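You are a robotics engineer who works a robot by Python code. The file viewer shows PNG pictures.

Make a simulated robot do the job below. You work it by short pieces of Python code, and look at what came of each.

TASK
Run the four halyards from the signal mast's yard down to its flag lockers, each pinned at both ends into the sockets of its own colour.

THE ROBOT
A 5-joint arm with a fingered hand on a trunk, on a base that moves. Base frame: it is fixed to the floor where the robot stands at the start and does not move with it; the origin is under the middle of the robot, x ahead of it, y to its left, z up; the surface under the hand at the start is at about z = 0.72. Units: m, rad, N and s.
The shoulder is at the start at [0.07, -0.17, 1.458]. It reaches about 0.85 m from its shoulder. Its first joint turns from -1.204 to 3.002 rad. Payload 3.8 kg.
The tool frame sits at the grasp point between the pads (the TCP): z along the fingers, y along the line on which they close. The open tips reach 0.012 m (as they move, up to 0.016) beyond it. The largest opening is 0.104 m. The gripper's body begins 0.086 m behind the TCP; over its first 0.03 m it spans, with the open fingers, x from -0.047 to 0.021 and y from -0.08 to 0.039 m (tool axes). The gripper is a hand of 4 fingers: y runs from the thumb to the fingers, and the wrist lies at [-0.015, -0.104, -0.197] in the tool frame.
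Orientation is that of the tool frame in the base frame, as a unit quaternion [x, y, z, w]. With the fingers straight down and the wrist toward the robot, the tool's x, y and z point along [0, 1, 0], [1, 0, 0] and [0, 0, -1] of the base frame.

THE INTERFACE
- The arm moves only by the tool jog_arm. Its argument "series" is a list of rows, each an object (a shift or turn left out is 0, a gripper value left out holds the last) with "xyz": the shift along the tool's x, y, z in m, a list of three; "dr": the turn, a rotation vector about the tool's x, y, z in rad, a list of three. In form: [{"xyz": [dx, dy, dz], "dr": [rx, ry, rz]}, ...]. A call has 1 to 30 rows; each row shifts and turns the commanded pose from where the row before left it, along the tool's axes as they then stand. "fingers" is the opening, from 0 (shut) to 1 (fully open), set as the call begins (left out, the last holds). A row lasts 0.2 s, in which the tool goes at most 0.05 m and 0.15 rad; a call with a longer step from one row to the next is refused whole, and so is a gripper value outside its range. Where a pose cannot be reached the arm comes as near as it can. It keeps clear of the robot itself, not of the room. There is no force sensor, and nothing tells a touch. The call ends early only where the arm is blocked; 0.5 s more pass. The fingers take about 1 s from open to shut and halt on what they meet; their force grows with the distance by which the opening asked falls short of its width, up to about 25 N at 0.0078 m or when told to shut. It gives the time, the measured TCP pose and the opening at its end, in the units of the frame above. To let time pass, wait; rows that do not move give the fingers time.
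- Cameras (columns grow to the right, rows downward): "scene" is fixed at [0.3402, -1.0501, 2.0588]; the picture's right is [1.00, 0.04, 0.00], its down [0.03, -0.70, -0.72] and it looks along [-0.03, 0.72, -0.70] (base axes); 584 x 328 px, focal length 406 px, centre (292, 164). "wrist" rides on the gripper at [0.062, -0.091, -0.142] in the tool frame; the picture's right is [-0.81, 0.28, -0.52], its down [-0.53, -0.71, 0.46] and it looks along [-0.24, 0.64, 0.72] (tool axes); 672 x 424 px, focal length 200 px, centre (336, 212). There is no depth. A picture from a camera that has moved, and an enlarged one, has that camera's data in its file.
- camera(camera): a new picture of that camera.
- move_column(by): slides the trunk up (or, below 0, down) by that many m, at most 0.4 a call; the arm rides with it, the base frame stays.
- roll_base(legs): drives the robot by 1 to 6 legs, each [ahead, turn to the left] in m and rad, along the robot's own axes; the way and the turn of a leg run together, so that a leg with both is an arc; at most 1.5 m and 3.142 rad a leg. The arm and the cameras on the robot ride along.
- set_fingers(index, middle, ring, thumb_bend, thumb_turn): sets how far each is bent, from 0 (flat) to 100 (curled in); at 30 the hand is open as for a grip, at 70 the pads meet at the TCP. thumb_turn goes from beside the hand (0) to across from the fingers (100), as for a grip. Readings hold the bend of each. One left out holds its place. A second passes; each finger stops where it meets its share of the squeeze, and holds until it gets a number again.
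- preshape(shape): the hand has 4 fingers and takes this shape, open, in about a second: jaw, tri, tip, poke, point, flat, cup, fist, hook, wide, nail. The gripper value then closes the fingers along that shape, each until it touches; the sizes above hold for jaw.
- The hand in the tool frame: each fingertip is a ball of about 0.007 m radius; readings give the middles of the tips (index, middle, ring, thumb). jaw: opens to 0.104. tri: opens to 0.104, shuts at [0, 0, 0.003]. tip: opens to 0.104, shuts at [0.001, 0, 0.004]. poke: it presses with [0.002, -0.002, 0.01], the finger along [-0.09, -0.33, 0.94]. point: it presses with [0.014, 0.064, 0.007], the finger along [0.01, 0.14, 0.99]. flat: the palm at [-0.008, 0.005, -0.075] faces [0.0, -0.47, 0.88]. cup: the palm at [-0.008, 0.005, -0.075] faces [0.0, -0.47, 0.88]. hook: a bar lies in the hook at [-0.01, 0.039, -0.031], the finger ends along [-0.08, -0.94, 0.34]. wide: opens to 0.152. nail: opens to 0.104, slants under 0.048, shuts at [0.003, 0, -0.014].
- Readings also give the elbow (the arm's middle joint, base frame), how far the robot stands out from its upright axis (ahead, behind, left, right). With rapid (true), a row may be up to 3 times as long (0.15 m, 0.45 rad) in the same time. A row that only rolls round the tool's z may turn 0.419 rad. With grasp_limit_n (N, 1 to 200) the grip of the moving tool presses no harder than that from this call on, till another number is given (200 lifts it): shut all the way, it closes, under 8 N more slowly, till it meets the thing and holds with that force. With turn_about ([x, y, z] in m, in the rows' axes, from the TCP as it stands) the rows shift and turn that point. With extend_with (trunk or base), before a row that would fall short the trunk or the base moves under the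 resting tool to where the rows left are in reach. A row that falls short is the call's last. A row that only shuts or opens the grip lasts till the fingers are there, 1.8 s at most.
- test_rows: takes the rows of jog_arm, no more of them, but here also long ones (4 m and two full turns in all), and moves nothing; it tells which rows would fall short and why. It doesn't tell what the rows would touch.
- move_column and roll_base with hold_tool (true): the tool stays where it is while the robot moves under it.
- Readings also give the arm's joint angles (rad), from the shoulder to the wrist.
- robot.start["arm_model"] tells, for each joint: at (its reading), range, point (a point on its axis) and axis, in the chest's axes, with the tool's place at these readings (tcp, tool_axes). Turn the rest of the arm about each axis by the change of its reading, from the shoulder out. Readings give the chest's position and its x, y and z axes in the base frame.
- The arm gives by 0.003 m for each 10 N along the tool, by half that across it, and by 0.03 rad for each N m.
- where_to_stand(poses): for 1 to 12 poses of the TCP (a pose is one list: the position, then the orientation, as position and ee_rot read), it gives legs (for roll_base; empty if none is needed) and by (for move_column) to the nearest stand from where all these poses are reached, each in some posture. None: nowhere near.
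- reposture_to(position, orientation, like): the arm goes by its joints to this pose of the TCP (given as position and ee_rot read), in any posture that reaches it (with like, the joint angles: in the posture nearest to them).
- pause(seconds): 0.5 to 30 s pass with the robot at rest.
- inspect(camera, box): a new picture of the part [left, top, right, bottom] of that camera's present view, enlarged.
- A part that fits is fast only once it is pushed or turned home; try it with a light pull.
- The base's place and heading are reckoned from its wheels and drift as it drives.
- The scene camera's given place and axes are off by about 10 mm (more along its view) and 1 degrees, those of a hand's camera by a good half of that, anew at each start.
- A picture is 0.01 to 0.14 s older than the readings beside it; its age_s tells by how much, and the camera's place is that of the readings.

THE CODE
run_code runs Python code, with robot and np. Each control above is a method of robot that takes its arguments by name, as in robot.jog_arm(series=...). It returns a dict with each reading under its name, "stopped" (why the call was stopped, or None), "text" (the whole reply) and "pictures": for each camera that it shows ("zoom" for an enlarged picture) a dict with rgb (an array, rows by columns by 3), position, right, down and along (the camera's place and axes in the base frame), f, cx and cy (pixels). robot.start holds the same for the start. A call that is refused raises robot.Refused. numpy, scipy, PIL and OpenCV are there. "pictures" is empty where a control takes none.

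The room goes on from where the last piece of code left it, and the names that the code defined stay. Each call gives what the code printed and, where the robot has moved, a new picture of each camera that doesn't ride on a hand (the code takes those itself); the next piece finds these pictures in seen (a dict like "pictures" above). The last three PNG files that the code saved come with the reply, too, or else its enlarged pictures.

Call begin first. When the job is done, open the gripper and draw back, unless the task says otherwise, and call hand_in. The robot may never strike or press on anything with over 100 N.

Request:
begin()

```text
The code runs in /workdir/runs/start0.
clock: 0.0
position: [0.376, -0.1513, 1.0969]
ee_rot: [0.706, 0.709, 0.003, -0.001]
width: 0.1037
shape: jaw
bend: [30.0, 30.0, 30.0, 30.0, 97.0]
fingertips: [[0.0059, 0.0579, 0.0024], [-0.0108, 0.0591, 0.0043], [-0.0281, 0.059, -0.0007], [0.0001, -0.0597, 0.0016]]
joint angles: [-0.152, -0.01, 0.0, 2.496, 0.0, -1.698, -0.007]
elbow: [0.0462, -0.1628, 1.1176]
trunk travel left (down, up): [-0.91, 0.03]
robot x, y, heading: [-0.0006, -0.0001, 0.005]
stands out: [0.452, 0.272, 0.309, 0.309]
chest position: [0.0013, 0.0005, 1.458]
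chest axes: [[1.0, 0.0, 0.0], [0.0, 1.0, 0.0001], [0.0, -0.0001, 1.0]]
at 0 s; pictures: scene
```

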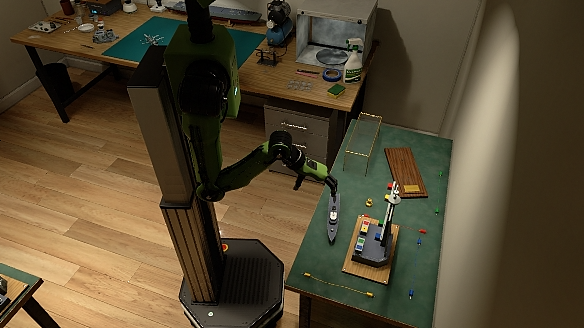

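```python
from PIL import Image
import json
print({k:v for k,v in robot.start.items() if k not in('pictures',)})
def sv(p,name,s=1):
    im=Image.fromarray(p['rgb'])
    if s!=1: im=im.resize((int(im.width*s),int(im.height*s)),Image.LANCZOS)
    im.save(name)
r=robot.inspect(camera='scene',box=[280,100,470,328]); z=r['pictures']['zoom']; print({k:(v if k!='rgb' else v.shape) for k,v in z.items()}); sv(z,'a.png')
r=robot.inspect(camera='scene',box=[330,170,440,290]); z=r['pictures']['zoom']; sv(z,'b.png');print(z['rgb'].shape)
r=robot.camera(camera='wrist'); z=r['pictures']['wrist']; print({k:(v if k!='rgb' else v.shape) for k,v in z.items()}); sv(z,'c.png',2)
```

```text
{'stopped': None, 'text': 'clock: 0.0\nposition: [0.376, -0.1513, 1.0969]\nee_rot: [0.706, 0.709, 0.003, -0.001]\nwidth: 0.1037\nshape: jaw\nbend: [30.0, 30.0, 30.0, 30.0, 97.0]\nfingertips: [[0.0059, 0.0579, 0.0024], [-0.0108, 0.0591, 0.0043], [-0.0281, 0.059, -0.0007], [0.0001, -0.0597, 0.0016]]\njoint angles: [-0.152, -0.01, 0.0, 2.496, 0.0, -1.698, -0.007]\nelbow: [0.0462, -0.1628, 1.1176]\ntrunk travel left (down, up): [-0.91, 0.03]\nrobot x, y, heading: [-0.0006, -0.0001, 0.005]\nstands out: [0.452, 0.272, 0.309, 0.309]\nchest position: [0.0013, 0.0005, 1.458]\nchest axes: [[1.0, 0.0, 0.0], [0.0, 1.0, 0.0001], [0.0, -0.0001, 1.0]]', 'clock': 0.0, 'position': [0.376, -0.1513, 1.0969], 'ee_rot': [0.706, 0.709, 0.003, -0.001], 'width': 0.1037, 'shape': 'jaw', 'bend': [30.0, 30.0, 30.0, 30.0, 97.0], 'fingertips': [[0.0059, 0.0579, 0.0024], [-0.0108, 0.0591, 0.0043], [-0.0281, 0.059, -0.0007], [0.0001, -0.0597, 0.0016]], 'joint angles': [-0.152, -0.01, 0.0, 2.496, 0.0, -1.698, -0.007], 'elbow': [0.0462, -0.1628, 1.1176], 'trunk travel left (down, up)': [-0.91, 0.03], 'robot x, y, heading': [-0.0006, -0.0001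, 0.005], 'stands out': [0.452, 0.272, 0.309, 0.309], 'chest position': [0.0013, 0.0005, 1.458], 'chest axes': [[1.0, 0.0, 0.0], [0.0, 1.0, 0.0001], [0.0, -0.0001, 1.0]], 'arm_model': {'at': [-0.15219, -0.00995, 0.0, 2.49652, 0.0, -1.69838, -0.00681], 'range': [[-1.15192, 2.96706], [-0.40143, 2.56563], [0.0, 0.0], [0.03491, 2.51327], [0.0, 0.0], [-2.00713, 2.00713], [-3.00197, 3.00197]], 'point': [[0.07, -0.1002, 0.0001], [0.07, -0.1694, 0.0001], [0.0545, -0.1684, -0.1006], [0.0478, -0.1661, -0.34], [0.1334, -0.1666, -0.2978], [0.2713, -0.1681, -0.1632], [0.3044, -0.1677, -0.2071]], 'axis': [[0.0, -1.0, 0.0001], [-0.9884, 0.0, 0.1517], [0.0, 0.0, 0.0], [-0.0015, -1.0, -0.0097], [0.0, 0.0, 0.0], [-0.0015, -1.0, -0.0097], [0.6019, 0.0069, -0.7986]], 'slides': [False, False, False, False, False, False, False], 'tcp': [0.3757, -0.1516, -0.3603], 'tool_axes': [[-0.0039, 1.0, 0.0056], [1.0, 0.0039, 0.0001], [0.0001, 0.0056, -1.0]]}}
{'position': array([ 0.3402, -1.0501,  2.0588]), 'right': array([0.9991, 0.0425, 0.    ]), 'down': array([ 0.0296, -0.6953, -0.7181]), 'along': array([-0.0305,  0.7174, -0.696 ]), 'f': 583.4, 'cx': 172.6, 'cy': 92.1, 'age_s': 0.061, 'rgb': (328, 584, 3)}
(328, 584, 3)
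{'position': array([ 0.284 , -0.091 ,  1.2406]), 'right': array([ 0.2784, -0.8115,  0.5137]), 'down': array([-0.7102, -0.5341, -0.4587]), 'along': array([ 0.6467, -0.2371, -0.725 ]), 'f': 200.5, 'cx': 336.0, 'cy': 212.0, 'age_s': 0.024, 'rgb': (424, 672, 3)}
at 0 s; pictures: a.png, b.png, c.png
```

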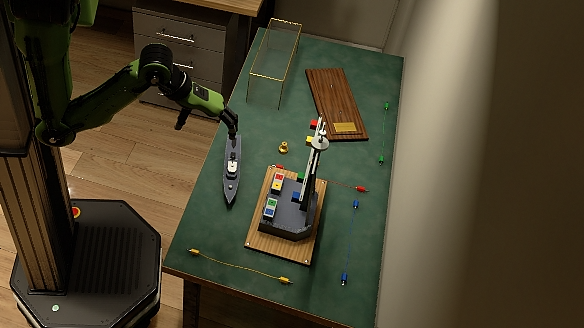

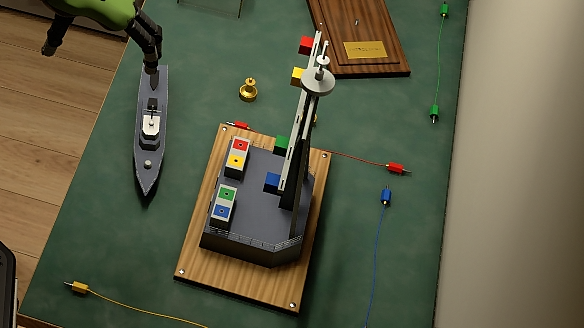

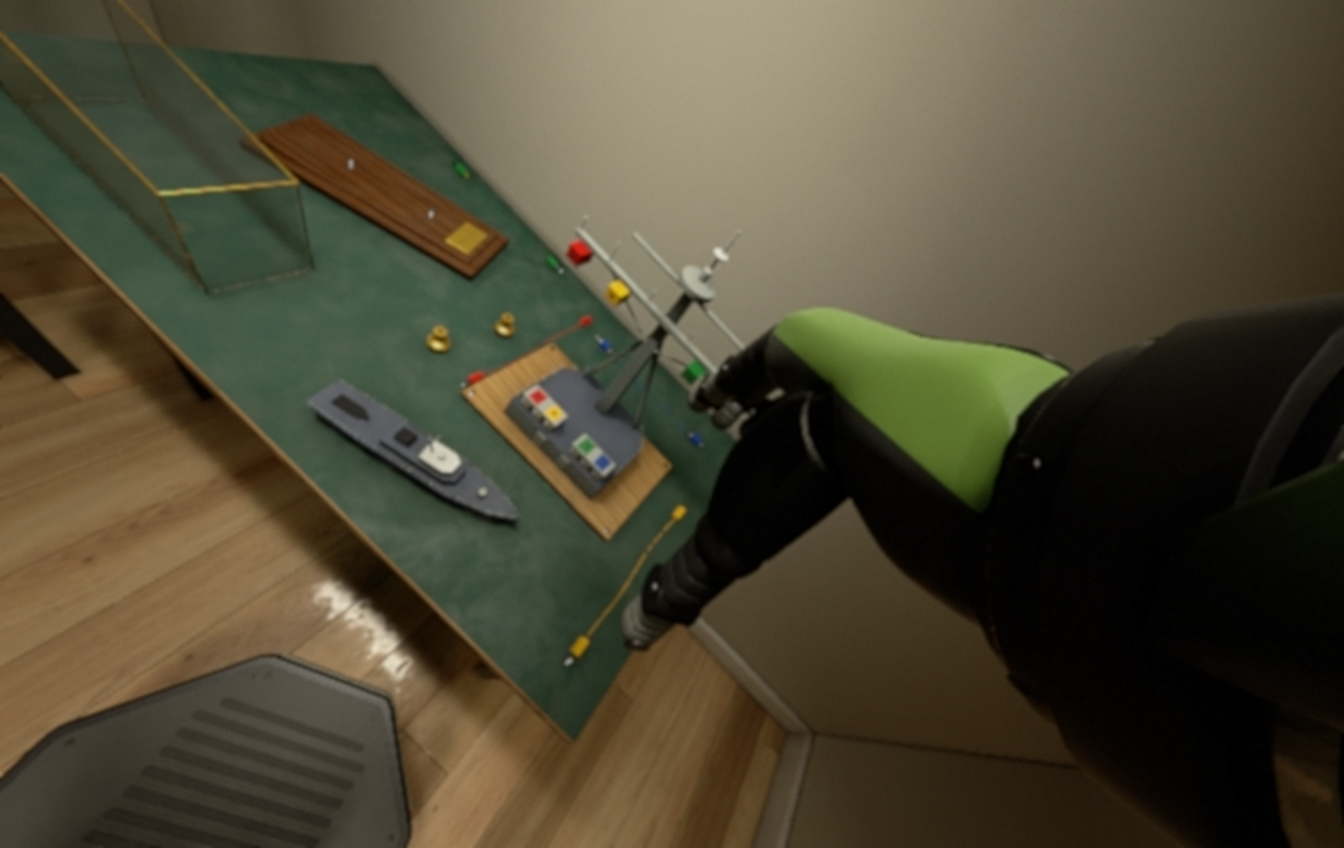

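```python
def zoom(cam,box,name=None,s=2):
    r=robot.inspect(camera=cam,box=box); z=r['pictures']['zoom']
    if name: sv(z,name,s)
    return z
z1=zoom('scene',[335,170,432,225],'a.png')
z2=zoom('scene',[335,215,432,270],'b.png')
z3=zoom('wrist',[220,90,390,290],'c.png')
print(z3['rgb'].shape)
```

```text
(424, 672, 3)
at 0 s; pictures: a.png, b.png, c.png
```

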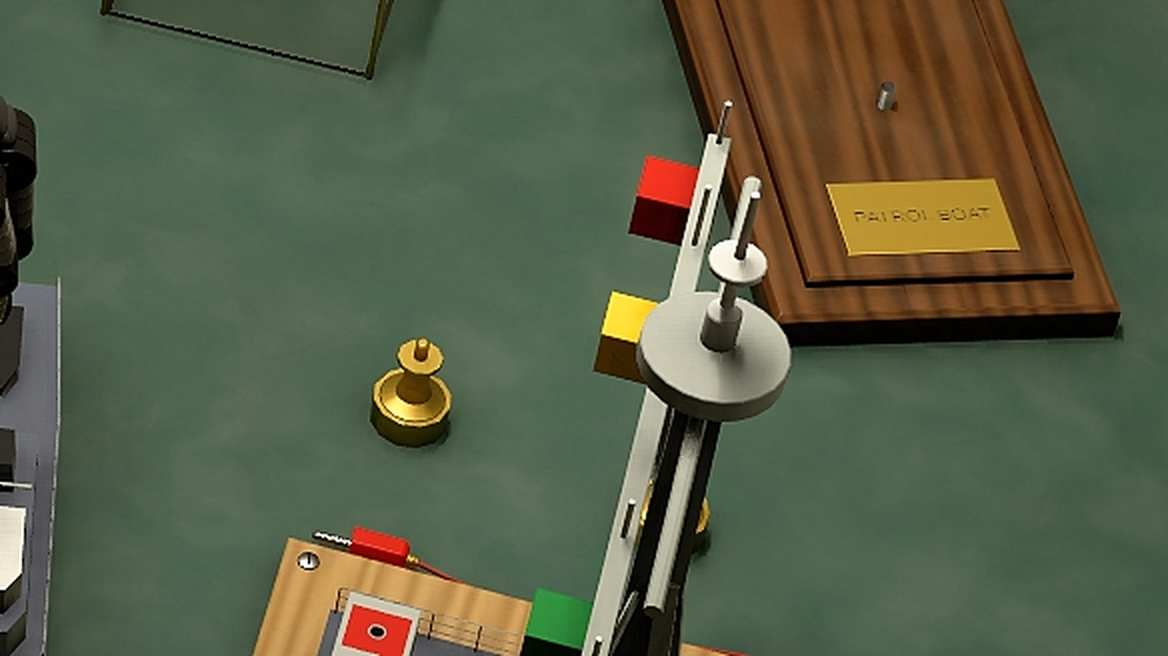

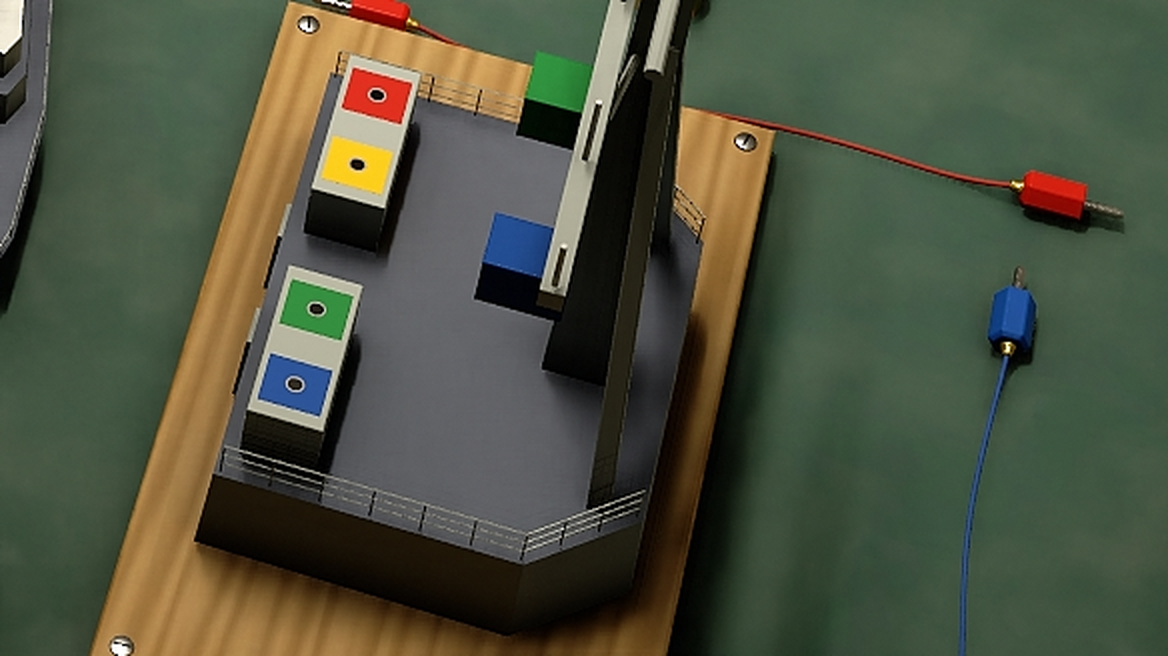

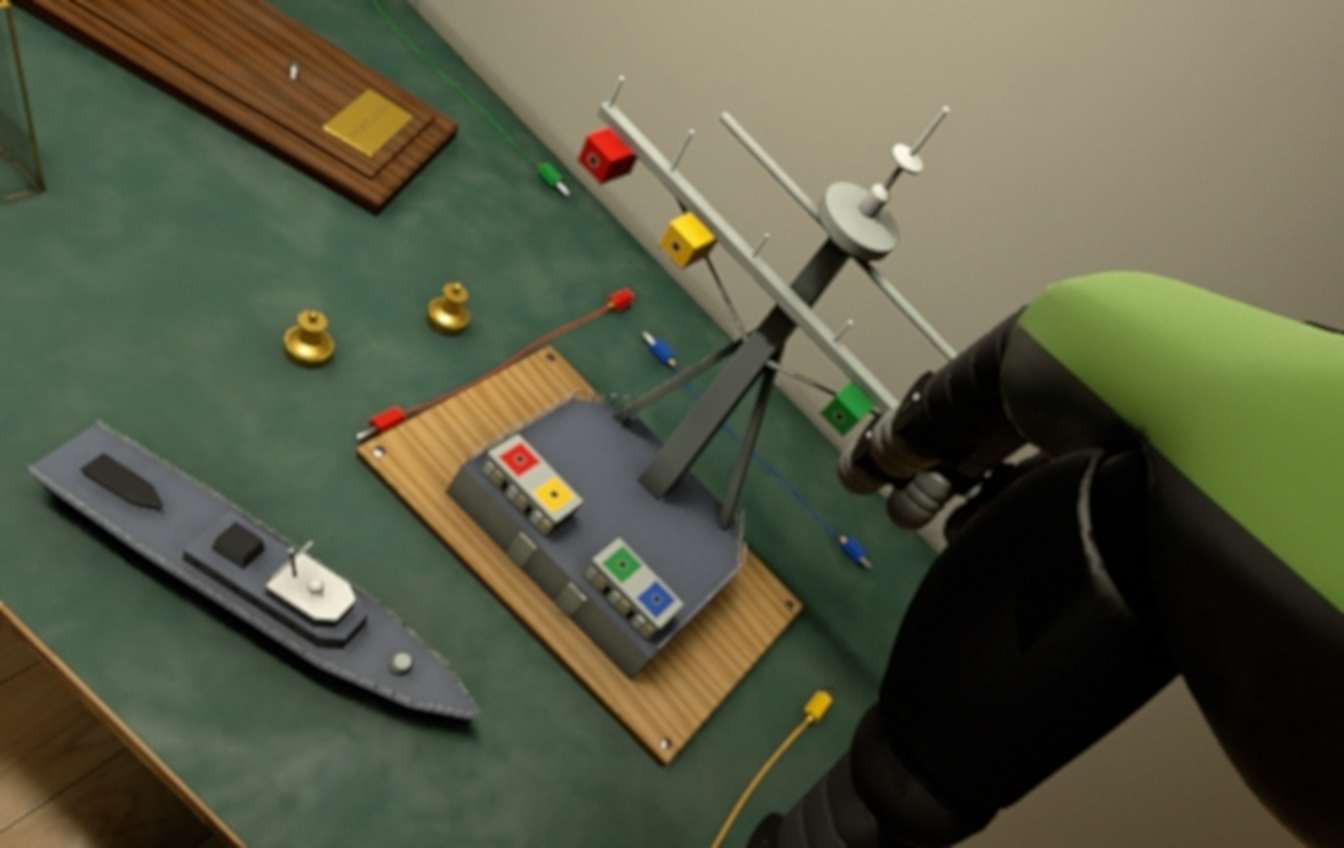

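```python
from scipy.spatial.transform import Rotation as Ro
from scipy.optimize import least_squares
np.set_printoptions(precision=4,suppress=True,linewidth=150)
def ray(p,u,v):
    d=np.array(p['along'])+np.array(p['right'])*(u-p['cx'])/p['f']+np.array(p['down'])*(v-p['cy'])/p['f']
    return np.array(p['position']),d/np.linalg.norm(d)
def proj(p,X):
    d=np.array(X)-p['position']; z=d@p['along']
    return np.array([p['cx']+p['f']*(d@p['right'])/z,p['cy']+p['f']*(d@p['down'])/z]).T
def tri(rays):
    A=np.zeros((3,3));b=np.zeros(3)
    for o,d in rays:
        M=np.eye(3)-np.outer(d,d);A+=M;b+=M@o
    X=np.linalg.solve(A,b)
    return X,[float(np.linalg.norm(np.cross(X-o,d))) for o,d in rays]
def onz(r,z):
    o,d=r; return o+d*(z-o[2])/d[2]
for z in (z1,z2,z3): print(z['f'],z['cx'],z['cy'])
for n,a,b in [('Lr',(377,95),(520,459)),('Ly',(357,164),(554,495)),('Lg',(316,309),(622,564)),('Lb',(295,384),(656,599)),('scrFL',(308,23),(379,453)),('scrBL',(745,142),(550,356)),('scrFR',(121,646),(665,744)),('redplug2',(1055,195),(621,299)),('blueplug',(1013,318),(661,351))]:
    print(n,*tri([ray(z2,a[0]/2,a[1]/2),ray(z3,b[0]/2,b[1]/2)]))
for n,a,b in [('top',(755,195),(946,109)),('antL',(728,103),(621,77)),('brass',(422,343),(312,313)),('redplug1',(381,546),(388,419)),('redcorner',(648,156),(586,136))]:
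    print(n,*tri([ray(z1,a[0]/2,a[1]/2),ray(z3,b[0]/2,b[1]/2)]))
s=robot.camera(camera='scene')['pictures']['scene']
for n,a in [('yel1',(307,274)),('yel2',(370,294)),('blue2',(411,293)),('g1',(441,173)),('g2',(437,209)),('tabFR',(285,285)),('tabBR',(432,327)),('tabFL',(352,119)),('tabBL',(452,140))]:
    print(n,onz(ray(s,*a),0.725))
```

```text
2418.6 -253.7 -35.8
2418.6 -253.7 -304.1
425.1 401.7 258.6
Lr [ 0.5919 -0.0573  0.7912] [0.004900974737515028, 0.00490097473751489]
Ly [ 0.583  -0.0855  0.7906] [0.00470822998631462, 0.004708229986314626]
Lg [ 0.5661 -0.142   0.7895] [0.005176538844690299, 0.005176538844690179]
Lb [ 0.5574 -0.1705  0.7892] [0.005103888994386038, 0.005103888994386024]
scrFL [0.5816 0.0185 0.732 ] [0.00398784416285312, 0.003987844162853121]
scrBL [ 0.7262 -0.0262  0.7333] [0.005061603822406054, 0.005061603822406335]
scrFR [ 0.5061 -0.2286  0.7273] [0.004823237794382929, 0.004823237794382993]
redplug2 [ 0.8283 -0.0408  0.7282] [0.004211889476296093, 0.004211889476296107]
blueplug [ 0.8056 -0.091   0.7266] [0.004053060924531236, 0.004053060924531253]
top [ 0.6483 -0.135   1.0895] [0.004384559513231223, 0.004384559513231045]
antL [ 0.6759 -0.0055  0.9917] [0.0039079360233285985, 0.003907936023328603]
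brass [0.6238 0.0943 0.7626] [0.0043869127327393585, 0.004386912732739313]
redplug1 [0.6083 0.0288 0.7287] [0.00437544310203317, 0.004375443102033226]
redcorner [ 0.6558 -0.0056  0.9666] [0.0035544746672079804, 0.0035544746672081158]
yel1 [ 0.3619 -0.2559  0.725 ]
yel2 [ 0.5866 -0.3261  0.725 ]
blue2 [ 0.7327 -0.3161  0.725 ]
g1 [0.9719 0.2943 0.725 ]
g2 [0.9076 0.077  0.725 ]
tabFR [ 0.2832 -0.3039  0.725 ]
tabBR [ 0.7822 -0.4369  0.725 ]
tabFL [0.5869 0.683  0.725 ]
tabBL [1.0788 0.5323 0.725 ]
at 0 s; pictures: none, as the robot has not moved
```

```python
import time
def tile(ims,name,cols=2,s=1):
    ims=[Image.fromarray(i) if isinstance(i,np.ndarray) else i for i in ims]
    w=max(i.width for i in ims);h=max(i.height for i in ims)
    rows=(len(ims)+cols-1)//cols
    o=Image.new('RGB',(w*cols,h*rows))
    for k,i in enumerate(ims): o.paste(i,((k%cols)*w,(k//cols)*h))
    if s!=1:o=o.resize((int(o.width*s),int(o.height*s)),Image.LANCZOS)
    o.save(name)
ims=[];ims2=[]
for sh in ['tip','nail','tri']:
    r=robot.preshape(shape=sh); print(sh,r['bend'],r['fingertips'],r['width'])
    for f in (0.3,0.12):
        r=robot.jog_arm(series=[{}]*3,fingers=f); print(f,r['bend'],r['fingertips'],r['width'])
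    ims.append(zoom('scene',[270,145,367,200])['rgb'])
    ims2.append(zoom('wrist',[230,130,480,340])['rgb'])
tile(ims,'a.png');tile(ims2,'b.png')
tile([zoom('scene',b)['rgb'] for b in ([290,255,387,310],[370,250,467,305],[390,160,487,215],[320,105,460,200])],'c.png')
print(r['text'])
```

```text
tip [31.0, 90.0, 92.0, 30.0, 97.0] [[-0.0003, 0.0584, 0.0025], [-0.0092, -0.0034, -0.0421], [-0.0247, -0.0069, -0.0499], [0.0001, -0.0597, 0.0016]] 0.1031
0.3 [58.0, 93.0, 95.0, 58.0, 100.0] [[0.0003, 0.0234, 0.0041], [-0.0091, -0.0038, -0.0478], [-0.0256, -0.007, -0.0556], [-0.0001, -0.0232, 0.0025]] 0.0322
0.12 [65.0, 93.0, 95.0, 65.0, 100.0] [[0.0008, 0.0133, 0.0036], [-0.009, -0.0035, -0.0478], [-0.0256, -0.007, -0.0556], [-0.0003, -0.014, 0.0038]] 0.0137
nail [31.0, 93.0, 95.0, 30.0, 98.0] [[-0.0001, 0.0574, 0.0032], [-0.0089, -0.0043, -0.0472], [-0.0256, -0.007, -0.0556], [-0.0003, -0.0588, 0.0019]] 0.1022
0.3 [70.0, 93.0, 95.0, 50.0, 100.0] [[0.0021, 0.0225, -0.0139], [-0.0089, -0.0043, -0.0472], [-0.0256, -0.007, -0.0556], [0.0016, -0.0229, -0.0156]] 0.0313
0.12 [73.0, 93.0, 95.0, 50.0, 100.0] [[0.003, 0.0126, -0.0143], [-0.0089, -0.0043, -0.0472], [-0.0256, -0.007, -0.0556], [0.002, -0.0145, -0.0152]] 0.0126
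tri [30.0, 34.0, 95.0, 33.0, 97.0] [[0.0082, 0.0584, 0.004], [-0.0092, 0.0542, 0.0036], [-0.0256, -0.007, -0.0556], [0.0014, -0.0572, 0.0016]] 0.0969
0.3 [58.0, 58.0, 95.0, 58.0, 100.0] [[0.0076, 0.0233, 0.0042], [-0.0086, 0.022, 0.0041], [-0.0256, -0.007, -0.0556], [0.0001, -0.0241, 0.0023]] 0.0308
0.12 [65.0, 65.0, 95.0, 65.0, 100.0] [[0.0083, 0.013, 0.0042], [-0.0081, 0.0134, 0.0041], [-0.0256, -0.007, -0.0556], [-0.0007, -0.0142, 0.003]] 0.012
clock: 13.4
position: [0.3759, -0.1513, 1.0969]
ee_rot: [0.706, 0.709, 0.003, -0.001]
width: 0.012
shape: tri
bend: [65.0, 65.0, 95.0, 65.0, 100.0]
fingertips: [[0.0083, 0.013, 0.0042], [-0.0081, 0.0134, 0.0041], [-0.0256, -0.007, -0.0556], [-0.0007, -0.0142, 0.003]]
joint angles: [-0.152, -0.01, 0.0, 2.496, 0.0, -1.698, -0.007]
elbow: [0.0462, -0.1628, 1.1176]
joints allow a turn about the tool's z of: [0.0, 0.0]
trunk travel left (down, up): [-0.91, 0.03]
robot x, y, heading: [-0.0006, -0.0001, 0.005]
stands out: [0.429, 0.272, 0.309, 0.309]
chest position: [0.0013, 0.0005, 1.458]
chest axes: [[1.0, 0.0, 0.0], [0.0, 1.0, 0.0001], [0.0, -0.0001, 1.0]]
at 13 s; pictures: scene, a.png, b.png, c.png
```

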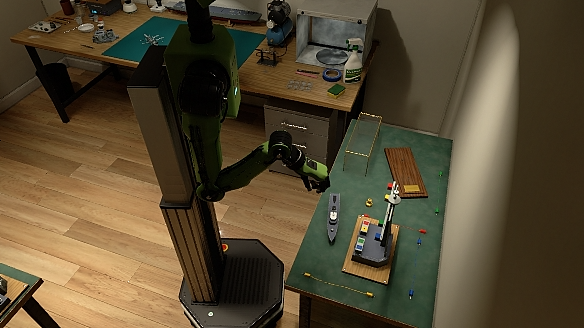

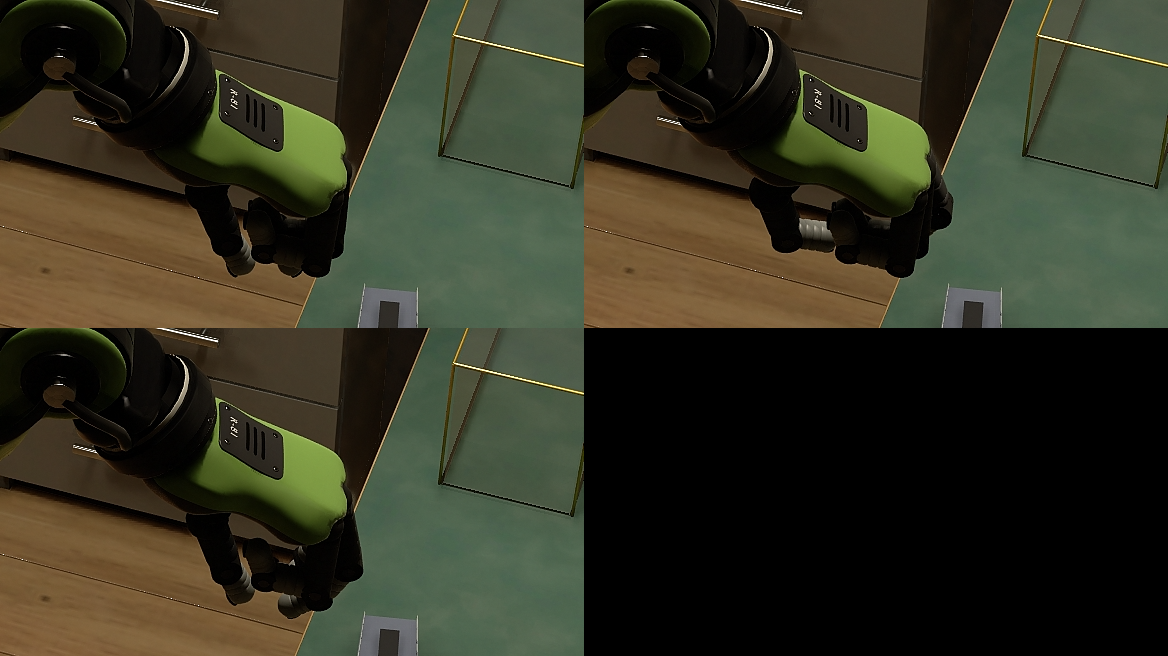

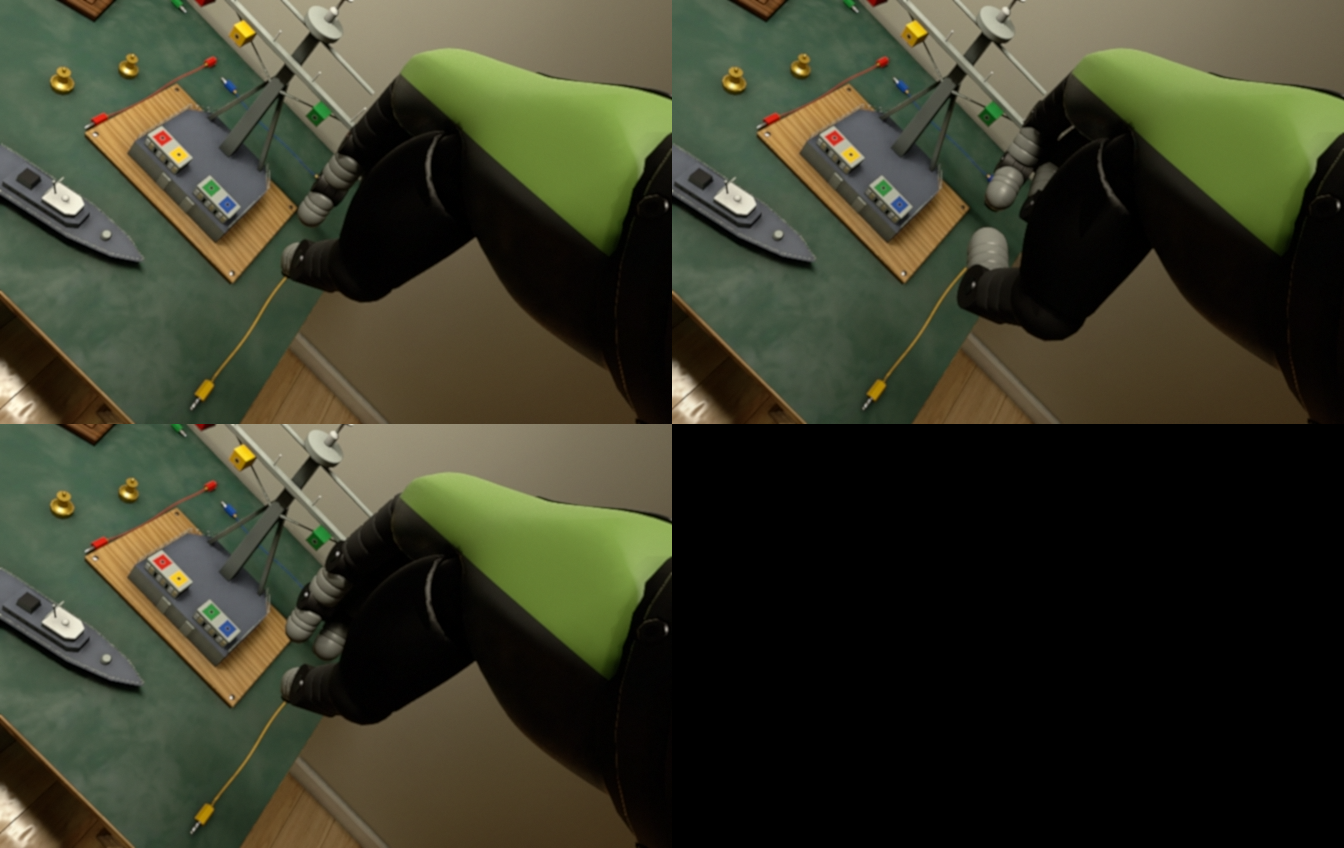

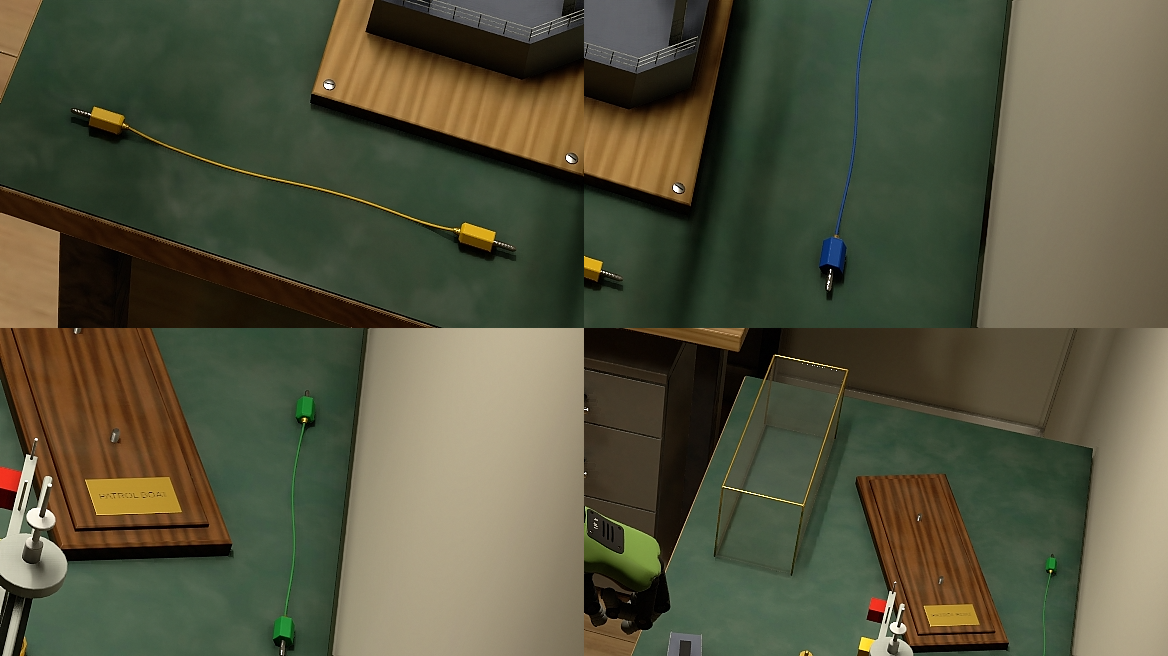

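```python
AM=robot.start['arm_model']
JI=[0,1,3,5,6]
Q0=np.array(AM['at'])[JI]; JP=np.array(AM['point'])[JI]; JA=np.array(AM['axis'])[JI]; JA/=np.linalg.norm(JA,axis=1)[:,None]
RNG=np.array(AM['range'])[JI]
T0p=np.array(AM['tcp']); T0R=Ro.from_matrix(np.array(AM['tool_axes']).T).as_matrix()
def rodr(a,t):
    K=np.array([[0,-a[2],a[1]],[a[2],0,-a[0]],[-a[1],a[0],0]]); return np.eye(3)+np.sin(t)*K+(1-np.cos(t))*K@K
def Rz(t): return rodr((0,0,1),t)
def fk(q,base,h,full=False):
    # base=(x,y,heading), h=chest z
    R=Rz(base[2]); t=np.array([base[0],base[1],h]); pts=[]
    for i in range(5):
        pts.append(R@JP[i]+t)
        Ri=rodr(JA[i],q[i]-Q0[i]); t=t+R@(JP[i]-Ri@JP[i]); R=R@Ri
    if full: return R@T0p+t,R@T0R,pts
    return R@T0p+t,R@T0R
LOG=[]
class S: pass
def upd(r):
    S.r=r; S.p=np.array(r['position']); S.R=Ro.from_quat(r['ee_rot']).as_matrix(); S.q=np.array(r['joint angles'])[JI]
    c=r['chest position']; ax=np.array(r['chest axes']); S.base=np.array([c[0],c[1],r['robot x, y, heading'][2]]); S.odo=np.array(r['robot x, y, heading'])
    S.base[2]=np.arctan2(ax[0][1],ax[0][0]); S.h=c[2]; S.w=r['width']; S.tips=np.array(r['fingertips'])
    LOG.append((S.p,S.R,S.q,S.base.copy(),S.h))
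    if r.get('stopped'): print('STOPPED:',r['stopped'])
    return r
r=upd(robot.preshape(shape='tip'))
print(fk(S.q,S.base,S.h),S.p,S.R)
print(r.keys())
for rows in ([{'xyz':[0.1,0,0]}],[{'xyz':[0,0.1,0]}],[{'xyz':[0.01,0,0]}],[{'dr':[0,0,0.3]}],[{'dr':[0,0.3,0]}],[{'dr':[0.3,0,0]}]):
    t=robot.test_rows(series=rows); print(rows,t['text'][:900],'\n')
```

```text
(array([ 0.3771, -0.1511,  1.0976]), array([[-0.004 ,  1.    ,  0.0001],
       [ 1.    ,  0.004 ,  0.0055],
       [ 0.0055,  0.0002, -1.    ]])) [ 0.3759 -0.1513  1.0969] [[-0.0042  1.      0.0028]
 [ 1.      0.0042  0.0057]
 [ 0.0056  0.0028 -1.    ]]
dict_keys(['stopped', 'text', 'clock', 'position', 'ee_rot', 'width', 'shape', 'bend', 'fingertips', 'joint angles', 'elbow', 'trunk travel left (down, up)', 'robot x, y, heading', 'stands out', 'chest position', 'chest axes', 'pictures'])
[{'xyz': [0.1, 0, 0]}] would fall short: row 1 (row 1: joint 3 at its end (1 is at the shoulder); short by 0.097 m and 0.0 rad; no clear posture reaches the last pose from here; with extend_with the robot looks for a place from which the rows are in reach)
fingertips at the last pose, as now bent (base frame): [[0.433, -0.051, 1.096], [0.371, -0.061, 1.144], [0.368, -0.077, 1.153], [0.316, -0.052, 1.096]] 

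[{'xyz': [0, 0.1, 0]}] every row is in reach
fingertips at the last pose, as now bent (base frame): [[0.534, -0.151, 1.096], [0.472, -0.161, 1.144], [0.469, -0.177, 1.152], [0.417, -0.152, 1.095]] 

[{'xyz': [0.01, 0, 0]}] would fall short: row 1 (row 1: joint 3 at its end (1 is at the shoulder); short by 0.007 m and 0.0 rad; no clear posture reaches the last pose from here; it does with the base -0.3 m ahead and 0.0 to the left; with extend_with the robot looks for a place from which the rows are in reach)
fingertips at the last pose, as now bent (base frame): [[0.434, -0.141, 1.096], [0.372, -0.151, 1.144], [0.369, -0.167, 1.152], [0.317, -0.142, 1.096]] 

[{'dr': [0, 0, 0.3]}] would fall short: row 1 (row 1: joint 3 at its end (1 is at the shoulder); short by 0.001 m and 0.297 rad; no clear posture reaches the last pose from here; with extend_with the robot looks for a place from which the rows are in reach)
fingertips at the last pose, as now bent (base frame): [[0.431, -0.169, 1.095], [0.369, -0.159, 1.144], [0.362, -0.174, 1.152], [0.319, -0.135, 1.096]] 

[{'dr': [0, 0.3, 0]}] would fall short: row 1 (row 1: joint 3 at its end (1 is at the shoulder); short by 0.001 m and 0.297 rad; no clear posture reaches the last pose from here; with extend_with the robot looks for a place from which the rows are in reach)
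fingertips at the last pose, as now bent (base frame): [[0.434, -0.151, 1.096], [0.372, -0.174, 1.14], [0.369, -0.192, 1.142], [0.317, -0.151, 1.096]] 

[{'dr': [0.3, 0, 0]}] would fall short: row 1 (row 1: joint 4 at its end (1 is at the shoulder); short by 0.001 m and 0.07 rad; no clear posture reaches the last pose from here; it does with the base -0.1 m ahead and 0.0 to the left; it does with the tool turned by [0.0, -0.262, 0.0] rad about the base axes; with extend_with the robot looks for a place from which the rows are in reach)
fingertips at the last pose, as now bent (base frame): [[0.431, -0.151, 1.078], [0.386, -0.161, 1.144], [0.385, -0.177, 1.152], [0.319, -0.152, 1.113]]
at 15 s; pictures: scene
```

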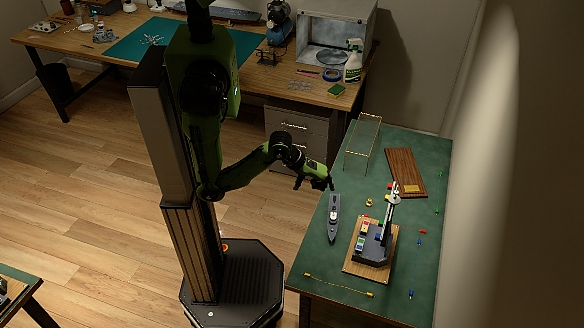

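```python
CAMP=np.array([0.062,-0.091,-0.142])
def rows_from(poses):
    rows=[]
    for (p0,R0),(p1,R1) in zip(poses[:-1],poses[1:]):
        rows.append({'xyz':[float(x) for x in R0.T@(p1-p0)],'dr':[float(x) for x in Ro.from_matrix(R0.T@R1).as_rotvec()]})
    return rows
def jpath(q0,q1,step=0.025,rstep=0.08):
    n=1
    while True:
        qs=[q0+(q1-q0)*k/n for k in range(n+1)]
        ps=[fk(q,S.base,S.h) for q in qs]; rows=rows_from(ps)
        if max(np.linalg.norm(r['xyz']) for r in rows)<=step and max(np.linalg.norm(r['dr']) for r in rows)<=rstep: return qs,ps,rows
        n+=1
def jmove(q1,step=0.025,rstep=0.08,**kw):
    q1=np.array(q1,float)
    qs,ps,rows=jpath(S.q,q1,step,rstep)
    for k in range(0,len(rows),30):
        r=upd(robot.jog_arm(series=rows[k:k+30],**kw))
        if r['stopped'] or 'short' in r['text']: print(r['text'][:600]); break
    print('q err',S.q-q1,'h',S.h)
    return r
def wpic():
    r=robot.camera(camera='wrist'); p=r['pictures']['wrist']; p['tp']=S.p.copy(); p['tR']=S.R.copy(); return p
w=wpic()
CR=S.R.T@np.array([w['right'],w['down'],w['along']]).T; CP=S.R.T@(w['position']-S.p); print(CR,CP)
def ik(cost,q0=None,base=None,h=None):
    q0=S.q if q0 is None else np.array(q0); base=S.base if base is None else base; h=S.h if h is None else h
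    lo=RNG[:,0]+0.04;hi=RNG[:,1]-0.04
    q0=np.clip(q0,lo+1e-6,hi-1e-6)
    s=least_squares(lambda q:np.r_[cost(*fk(q,base,h)),1e-4*(q-q0)],q0,bounds=(lo,hi))
    return s.x,np.linalg.norm(s.fun[:-5])
def lookcost(cp,tgt):
    def c(p,R):
        o=p+R@CP; d=np.array(tgt)-o; d/=np.linalg.norm(d)
        return np.r_[o-cp,0.1*(R@CR[:,2]-d)]
    return c
for cp in ([0.40,-0.10,1.15],[0.40,-0.25,1.10],[0.40,0.0,1.10],[0.38,-0.1,1.02],[0.45,-0.35,1.1]):
    q,e=ik(lookcost(np.array(cp),[0.6,-0.11,0.85])); p,R=fk(q,S.base,S.h); print(cp,q,e,p,p+R@CP)
```

```text
[[-0.8098 -0.5337 -0.2439]
 [ 0.2765 -0.7138  0.6436]
 [-0.5176  0.4537  0.7255]] [ 0.0615 -0.0912 -0.1436]
[0.4, -0.1, 1.15] [ 0.2295 -0.0871  1.7432 -1.6176 -0.8237] 3.1277784627568696e-06 [ 0.4935 -0.1373  0.9997] [ 0.4  -0.1   1.15]
[0.4, -0.25, 1.1] [-0.0476 -0.0132  1.8109 -1.0888 -2.8472] 0.014050249513725452 [ 0.5292 -0.1876  0.9887] [ 0.3992 -0.2439  1.1011]
[0.4, 0.0, 1.1] [-0.0765 -0.2301  1.7194 -0.8966  0.304 ] 0.02280076179743514 [ 0.4893 -0.0311  0.9452] [ 0.3979 -0.0095  1.0998]
[0.38, -0.1, 1.02] [ 0.0611 -0.0838  1.5448 -0.9316 -0.9005] 3.129087506872324e-06 [ 0.5172 -0.139   0.9087] [ 0.38 -0.1   1.02]
[0.45, -0.35, 1.1] [ 0.1035  0.1973  1.573  -1.0557 -2.8233] 0.05879505997169827 [ 0.5708 -0.3006  0.9768] [ 0.4452 -0.328   1.1041]
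at 17 s; pictures: none, as the robot has not moved
```

```python
VIEWS=[]
def aimzoom(cam,X,half=None,name=None,pic=None,s=2):
    # 6x zoom around world point X
    p=pic if pic is not None else (wnom() if cam=='wrist' else SC0)
    c=proj(p,X); W,H=(672,424) if cam=='wrist' else (584,328)
    hw=half if half else W/12; hh=hw*H/W
    cx=min(max(c[0],hw),W-hw); cy=min(max(c[1],hh),H-hh)
    z=zoom(cam,[int(round(cx-hw)),int(round(cy-hh)),int(round(cx+hw)),int(round(cy+hh))],name,s)
    z['tp']=S.p.copy(); z['tR']=S.R.copy(); z['cam']=cam
    return z
SC0=robot.start['pictures']['scene']
def wnom():
    R=S.R@CR; return dict(position=S.p+S.R@CP,right=R[:,0],down=R[:,1],along=R[:,2],f=200.5,cx=336.,cy=212.)
Lc=np.array([0.575,-0.114,0.79]); Yc=np.array([0.62,-0.12,0.955])
jmove([ 0.2295,-0.0871,1.7432,-1.6176,-0.8237],fingers=0.15)
print(S.p,fk(S.q,S.base,S.h)[0])
w=wpic(); a=aimzoom('wrist',Lc,70); b=aimzoom('wrist',Yc,112); VIEWS.append((w,a,b))
tile([w['rgb'],a['rgb'],b['rgb']],'a.png')
jmove([ 0.0611,-0.0838,1.5448,-0.9316,-0.9005])
print(S.p,fk(S.q,S.base,S.h)[0])
w=wpic(); a=aimzoom('wrist',Lc,84); b=aimzoom('wrist',Yc,130); VIEWS.append((w,a,b))
tile([w['rgb'],a['rgb'],b['rgb']],'b.png')
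print(S.r['text'])
```

```text
q err [-0.0005  0.0011  0.0018  0.0016 -0.0003] h 1.458
[ 0.4931 -0.1395  1.0001] [ 0.4944 -0.1379  1.0001]
q err [-0.0001 -0.0002  0.0002 -0.0034  0.0035] h 1.458
[ 0.5156 -0.1391  0.9079] [ 0.5164 -0.1387  0.9083]
clock: 23.8
position: [0.5156, -0.1391, 0.9079]
ee_rot: [0.399, 0.888, -0.143, 0.179]
width: 0.014
shape: tip
bend: [64.0, 93.0, 95.0, 65.0, 100.0]
fingertips: [[0.0007, 0.0142, 0.0041], [-0.0094, -0.0039, -0.0475], [-0.0256, -0.007, -0.0556], [0.0, -0.0158, 0.003]]
joint angles: [0.061, -0.084, 0.0, 1.545, 0.0, -0.935, -0.897]
elbow: [0.1203, -0.139, 1.1219]
joints allow a turn about the tool's z of: [0.0, 0.0]
trunk travel left (down, up): [-0.91, 0.03]
robot x, y, heading: [-0.0006, -0.0001, 0.005]
stands out: [0.558, 0.272, 0.309, 0.309]
chest position: [0.0013, 0.0005, 1.458]
chest axes: [[1.0, 0.0, 0.0], [0.0, 1.0, 0.0001], [0.0, -0.0001, 1.0]]
at 24 s; pictures: scene, a.png, b.png
```

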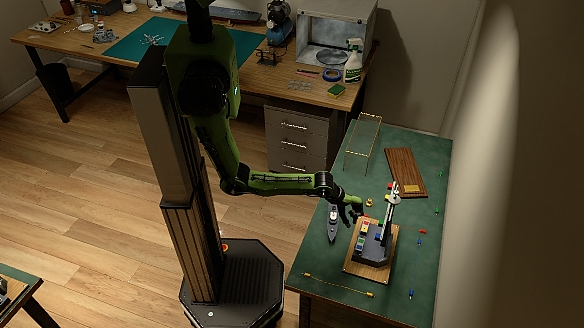

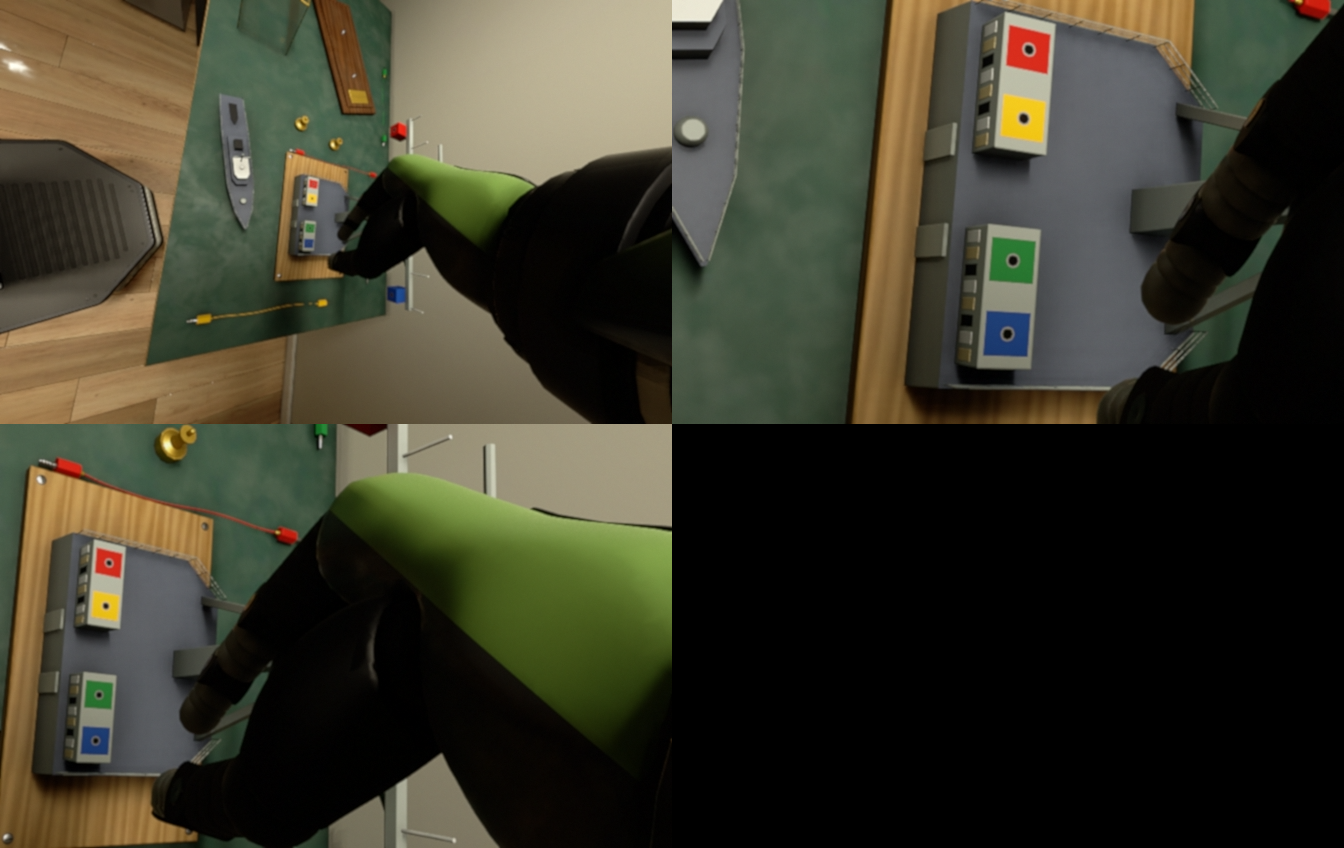

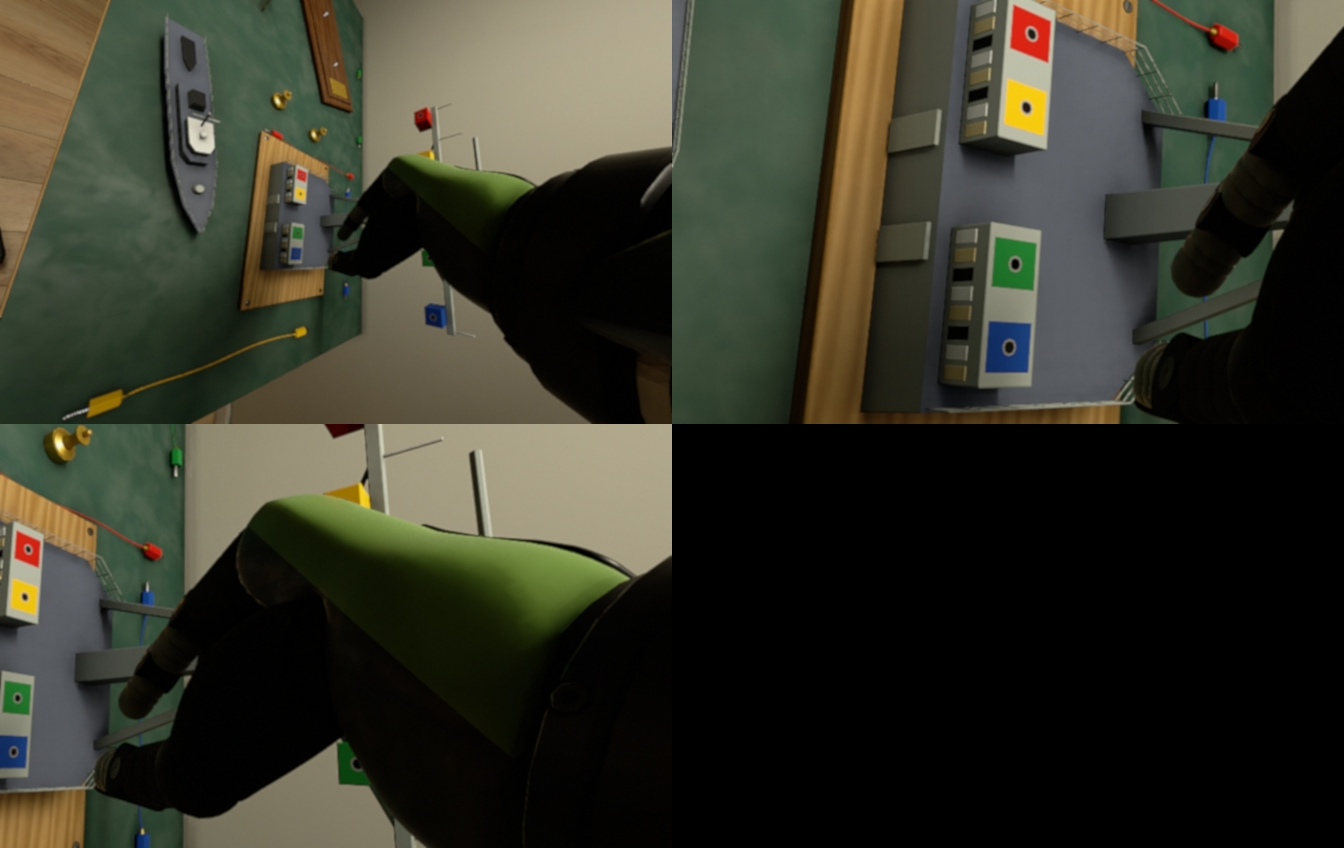

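```python
import cv2
from scipy import ndimage as ndi
def chroma(rgb,c):
    a=rgb.astype(float);R,G,B=a[...,0],a[...,1],a[...,2];s=a.max(-1)+12
    return {'r':(R-np.maximum(G,B))/s,'y':(np.minimum(R,G*1.25)-B)/s,'g':(G-np.maximum(R,B))/s,'b':(B-np.maximum(R,G*0.8))/s}[c]
THR={'r':0.35,'y':0.45,'g':0.22,'b':0.22}
def find_hole(z,c,uv,maxd=80):
    ch=cv2.GaussianBlur(chroma(z['rgb'],c),(0,0),0.8); m=ch>THR[c]
    lab,n=ndi.label(~m); best=None
    g=cv2.GaussianBlur(z['rgb'].astype(float).max(-1),(0,0),0.8)
    for i,sl in enumerate(ndi.find_objects(lab),1):
        if sl[0].start==0 or sl[1].start==0 or sl[0].stop==m.shape[0] or sl[1].stop==m.shape[1]: continue
        b=lab==i; A=b.sum()
        if A<25 or A>8000: continue
        cy,cx=ndi.center_of_mass(b); d=np.hypot(cx+.5-uv[0],cy+.5-uv[1])
        if d<maxd and (best is None or d<best[0]): best=(d,b,A,cx,cy)
    if best is None: return None
    d,b,A,cx,cy=best
    b=ndi.binary_fill_holes(b); ring=ndi.binary_dilation(b,iterations=4)&~ndi.binary_dilation(b,iterations=2)
    bg=np.median(ch[ring]); reg=ndi.binary_dilation(b,iterations=2)
    wt=np.clip((bg*0.85-ch)/(bg*0.45),0,1)*reg; wt[ndi.binary_erosion(b,iterations=1)]=1
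    cy,cx=ndi.center_of_mass(wt)
    return np.array([cx+.5,cy+.5]),A
PH=-0.297; U=np.array([np.cos(PH),np.sin(PH),0]); V=np.array([-np.sin(PH),np.cos(PH),0]); Z=np.array([0,0,1.])
MAP={'Lr':np.array([0.5919,-0.0573,0.7912]),'Ly':np.array([0.583,-0.0855,0.7906]),'Lg':np.array([0.5661,-0.142,0.7895]),'Lb':np.array([0.5574,-0.1705,0.7892])}
for n,b in [('Yr',(593,160)),('Yy',(675,246)),('Yg',(840,416))]:
    o,d=ray(z3,b[0]/2,b[1]/2)
    pc=tri([ray(z1,648/2,156/2),ray(z3,586/2,136/2)])[0]
    MAP[n]=o+d*((pc-o)@U)/(d@U); print(n,MAP[n],(MAP[n]-Lc)@U,(MAP[n]-Lc)@V)
MAP['Yb']=MAP['Yg']-(MAP['Yr']-MAP['Yy']); print(MAP['Yb'])
def observe(keys=None,name=None,cam='wrist',T=None):
    obs=[];ims=[]
    for k in (keys or MAP):
        X=MAP[k] if T is None else T(MAP[k])
        p=wnom() if cam=='wrist' else SC0
        if (X-p['position'])@p['along']<0.02: continue
        c=proj(p,X)
        if not(3<c[0]<669 and 3<c[1]<421): continue
        z=aimzoom(cam,X); uv=proj(z,X); h=find_hole(z,k[1],uv,maxd=70)
        im=z['rgb'].copy()
        if h is not None:
            obs.append(dict(k=k,uv=h[0],A=h[1],cam=cam,f=z['f'],cx=z['cx'],cy=z['cy'],position=z['position'],right=z['right'],down=z['down'],along=z['along'],tp=z['tp'],tR=z['tR']))
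            cv2.drawMarker(im,tuple(int(x) for x in h[0]),(255,0,255),cv2.MARKER_CROSS,12,1); uv=h[0]
        x0=int(np.clip(uv[0]-80,0,im.shape[1]-160));y0=int(np.clip(uv[1]-80,0,im.shape[0]-160))
        ims.append(im[y0:y0+160,x0:x0+160])
    if name and ims: tile(ims,name,cols=8)
    return obs,ims
OBS=[]
o,ims=observe(); OBS.append(o); print([(x['k'],x['A']) for x in o])
o2,ims2=observe(['Lr','Ly','Lg','Lb'],cam='scene'); print([(x['k'],x['A']) for x in o2]); SOBS=o2
tile(ims+ims2,'a.png',cols=8)
def lookcost2(cp,tgt,uv=(230,200)):
    dc=np.array([(uv[0]-336)/200.5,(uv[1]-212)/200.5,1]);dc/=np.linalg.norm(dc)
    def c(p,R):
        o=p+R@CP; d=np.array(tgt)-o; d/=np.linalg.norm(d)
        return np.r_[o-cp,0.1*(R@CR@dc-d)]
    return c
for cp in ([0.36,-0.06,1.0],[0.38,-0.25,1.0],[0.40,0.04,1.0],[0.4,-0.1,1.1]):
  for r0 in (-2.5,-1,0.5,2):
    q0=S.q.copy();q0[4]=r0
    q,e=ik(lookcost2(np.array(cp),[0.6,-0.11,0.88]),q0); p,R=fk(q,S.base,S.h); print(cp,q,round(e,3),p,p+R@CP)
```

```text
Yr [ 0.654  -0.0116  0.9622] 0.045532847006062555 0.1210576953953664
Yy [ 0.6369 -0.0673  0.962 ] 0.04553284700606259 0.06277581713623938
Yg [ 0.6023 -0.1803  0.9629] 0.04553284700606259 -0.055385416487820735
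[ 0.5853 -0.236   0.9627]
[('Lr', np.int64(293)), ('Ly', np.int64(299)), ('Lg', np.int64(353)), ('Lb', np.int64(387)), ('Yr', np.int64(540)), ('Yb', np.int64(1070))]
[('Lr', np.int64(38)), ('Ly', np.int64(28)), ('Lg', np.int64(49)), ('Lb', np.int64(55))]
[0.36, -0.06, 1.0] [-0.1684 -0.3614  1.6507 -0.1494 -1.8914] 0.008 [ 0.5384 -0.0756  1.0188] [ 0.359  -0.0638  0.9988]
[0.36, -0.06, 1.0] [-0.1684 -0.3614  1.6507 -0.1494 -1.8914] 0.008 [ 0.5384 -0.0756  1.0188] [ 0.359  -0.0638  0.9988]
[0.36, -0.06, 1.0] [-0.1684 -0.3614  1.6507 -0.1494 -1.8914] 0.008 [ 0.5384 -0.0756  1.0188] [ 0.359  -0.0638  0.9988]
[0.36, -0.06, 1.0] [-0.1784 -0.3614  1.2855 -0.1353  2.5349] 0.019 [0.4898 0.0164 0.9069] [ 0.3586 -0.0703  0.9962]
[0.38, -0.25, 1.0] [-0.1297 -0.054   1.5013 -0.4302 -2.962 ] 0.066 [ 0.5257 -0.1647  0.9282] [ 0.3738 -0.226   1.0051]
[0.38, -0.25, 1.0] [-0.1192  0.3402  1.3226  0.0474  0.6615] 0.035 [ 0.5195 -0.3043  0.9183] [ 0.3717 -0.2392  0.9997]
[0.38, -0.25, 1.0] [-0.1192  0.3402  1.3225  0.0474  0.6615] 0.035 [ 0.5195 -0.3043  0.9183] [ 0.3717 -0.2392  0.9997]
[0.38, -0.25, 1.0] [-0.1192  0.3402  1.3225  0.0474  0.6615] 0.035 [ 0.5195 -0.3043  0.9183] [ 0.3717 -0.2392  0.9997]
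[0.4, 0.04, 1.0] [-0.1016 -0.3614  1.4929  0.1205 -1.1057] 0.062 [ 0.56   -0.0468  1.0131] [0.3896 0.0101 0.9918]
[0.4, 0.04, 1.0] [-0.1016 -0.3614  1.4929  0.1205 -1.1057] 0.062 [ 0.56   -0.0468  1.0131] [0.3896 0.0101 0.9918]
[0.4, 0.04, 1.0] [-0.1016 -0.3614  1.4929  0.1205 -1.1057] 0.062 [ 0.56   -0.0468  1.0131] [0.3896 0.0101 0.9918]
[0.4, 0.04, 1.0] [-0.1016 -0.3614  1.4929  0.1205 -1.1057] 0.062 [ 0.56   -0.0468  1.0131] [0.3896 0.0101 0.9918]
[0.4, -0.1, 1.1] [ 0.0538 -0.3085  1.8177 -0.982  -1.9951] 0.006 [ 0.5699 -0.07    1.0476] [ 0.3997 -0.103   1.0994]
[0.4, -0.1, 1.1] [ 0.0538 -0.3085  1.8177 -0.982  -1.995 ] 0.006 [ 0.5699 -0.07    1.0476] [ 0.3997 -0.103   1.0994]
[0.4, -0.1, 1.1] [ 0.0539 -0.3084  1.8178 -0.9819 -1.9947] 0.006 [ 0.5699 -0.07    1.0476] [ 0.3997 -0.103   1.0994]
[0.4, -0.1, 1.1] [-0.198  -0.3614  1.8217 -1.0739  2.4819] 0.018 [ 0.4711 -0.0062  0.9671] [ 0.3997 -0.1099  1.0971]
at 24 s; pictures: a.png
```

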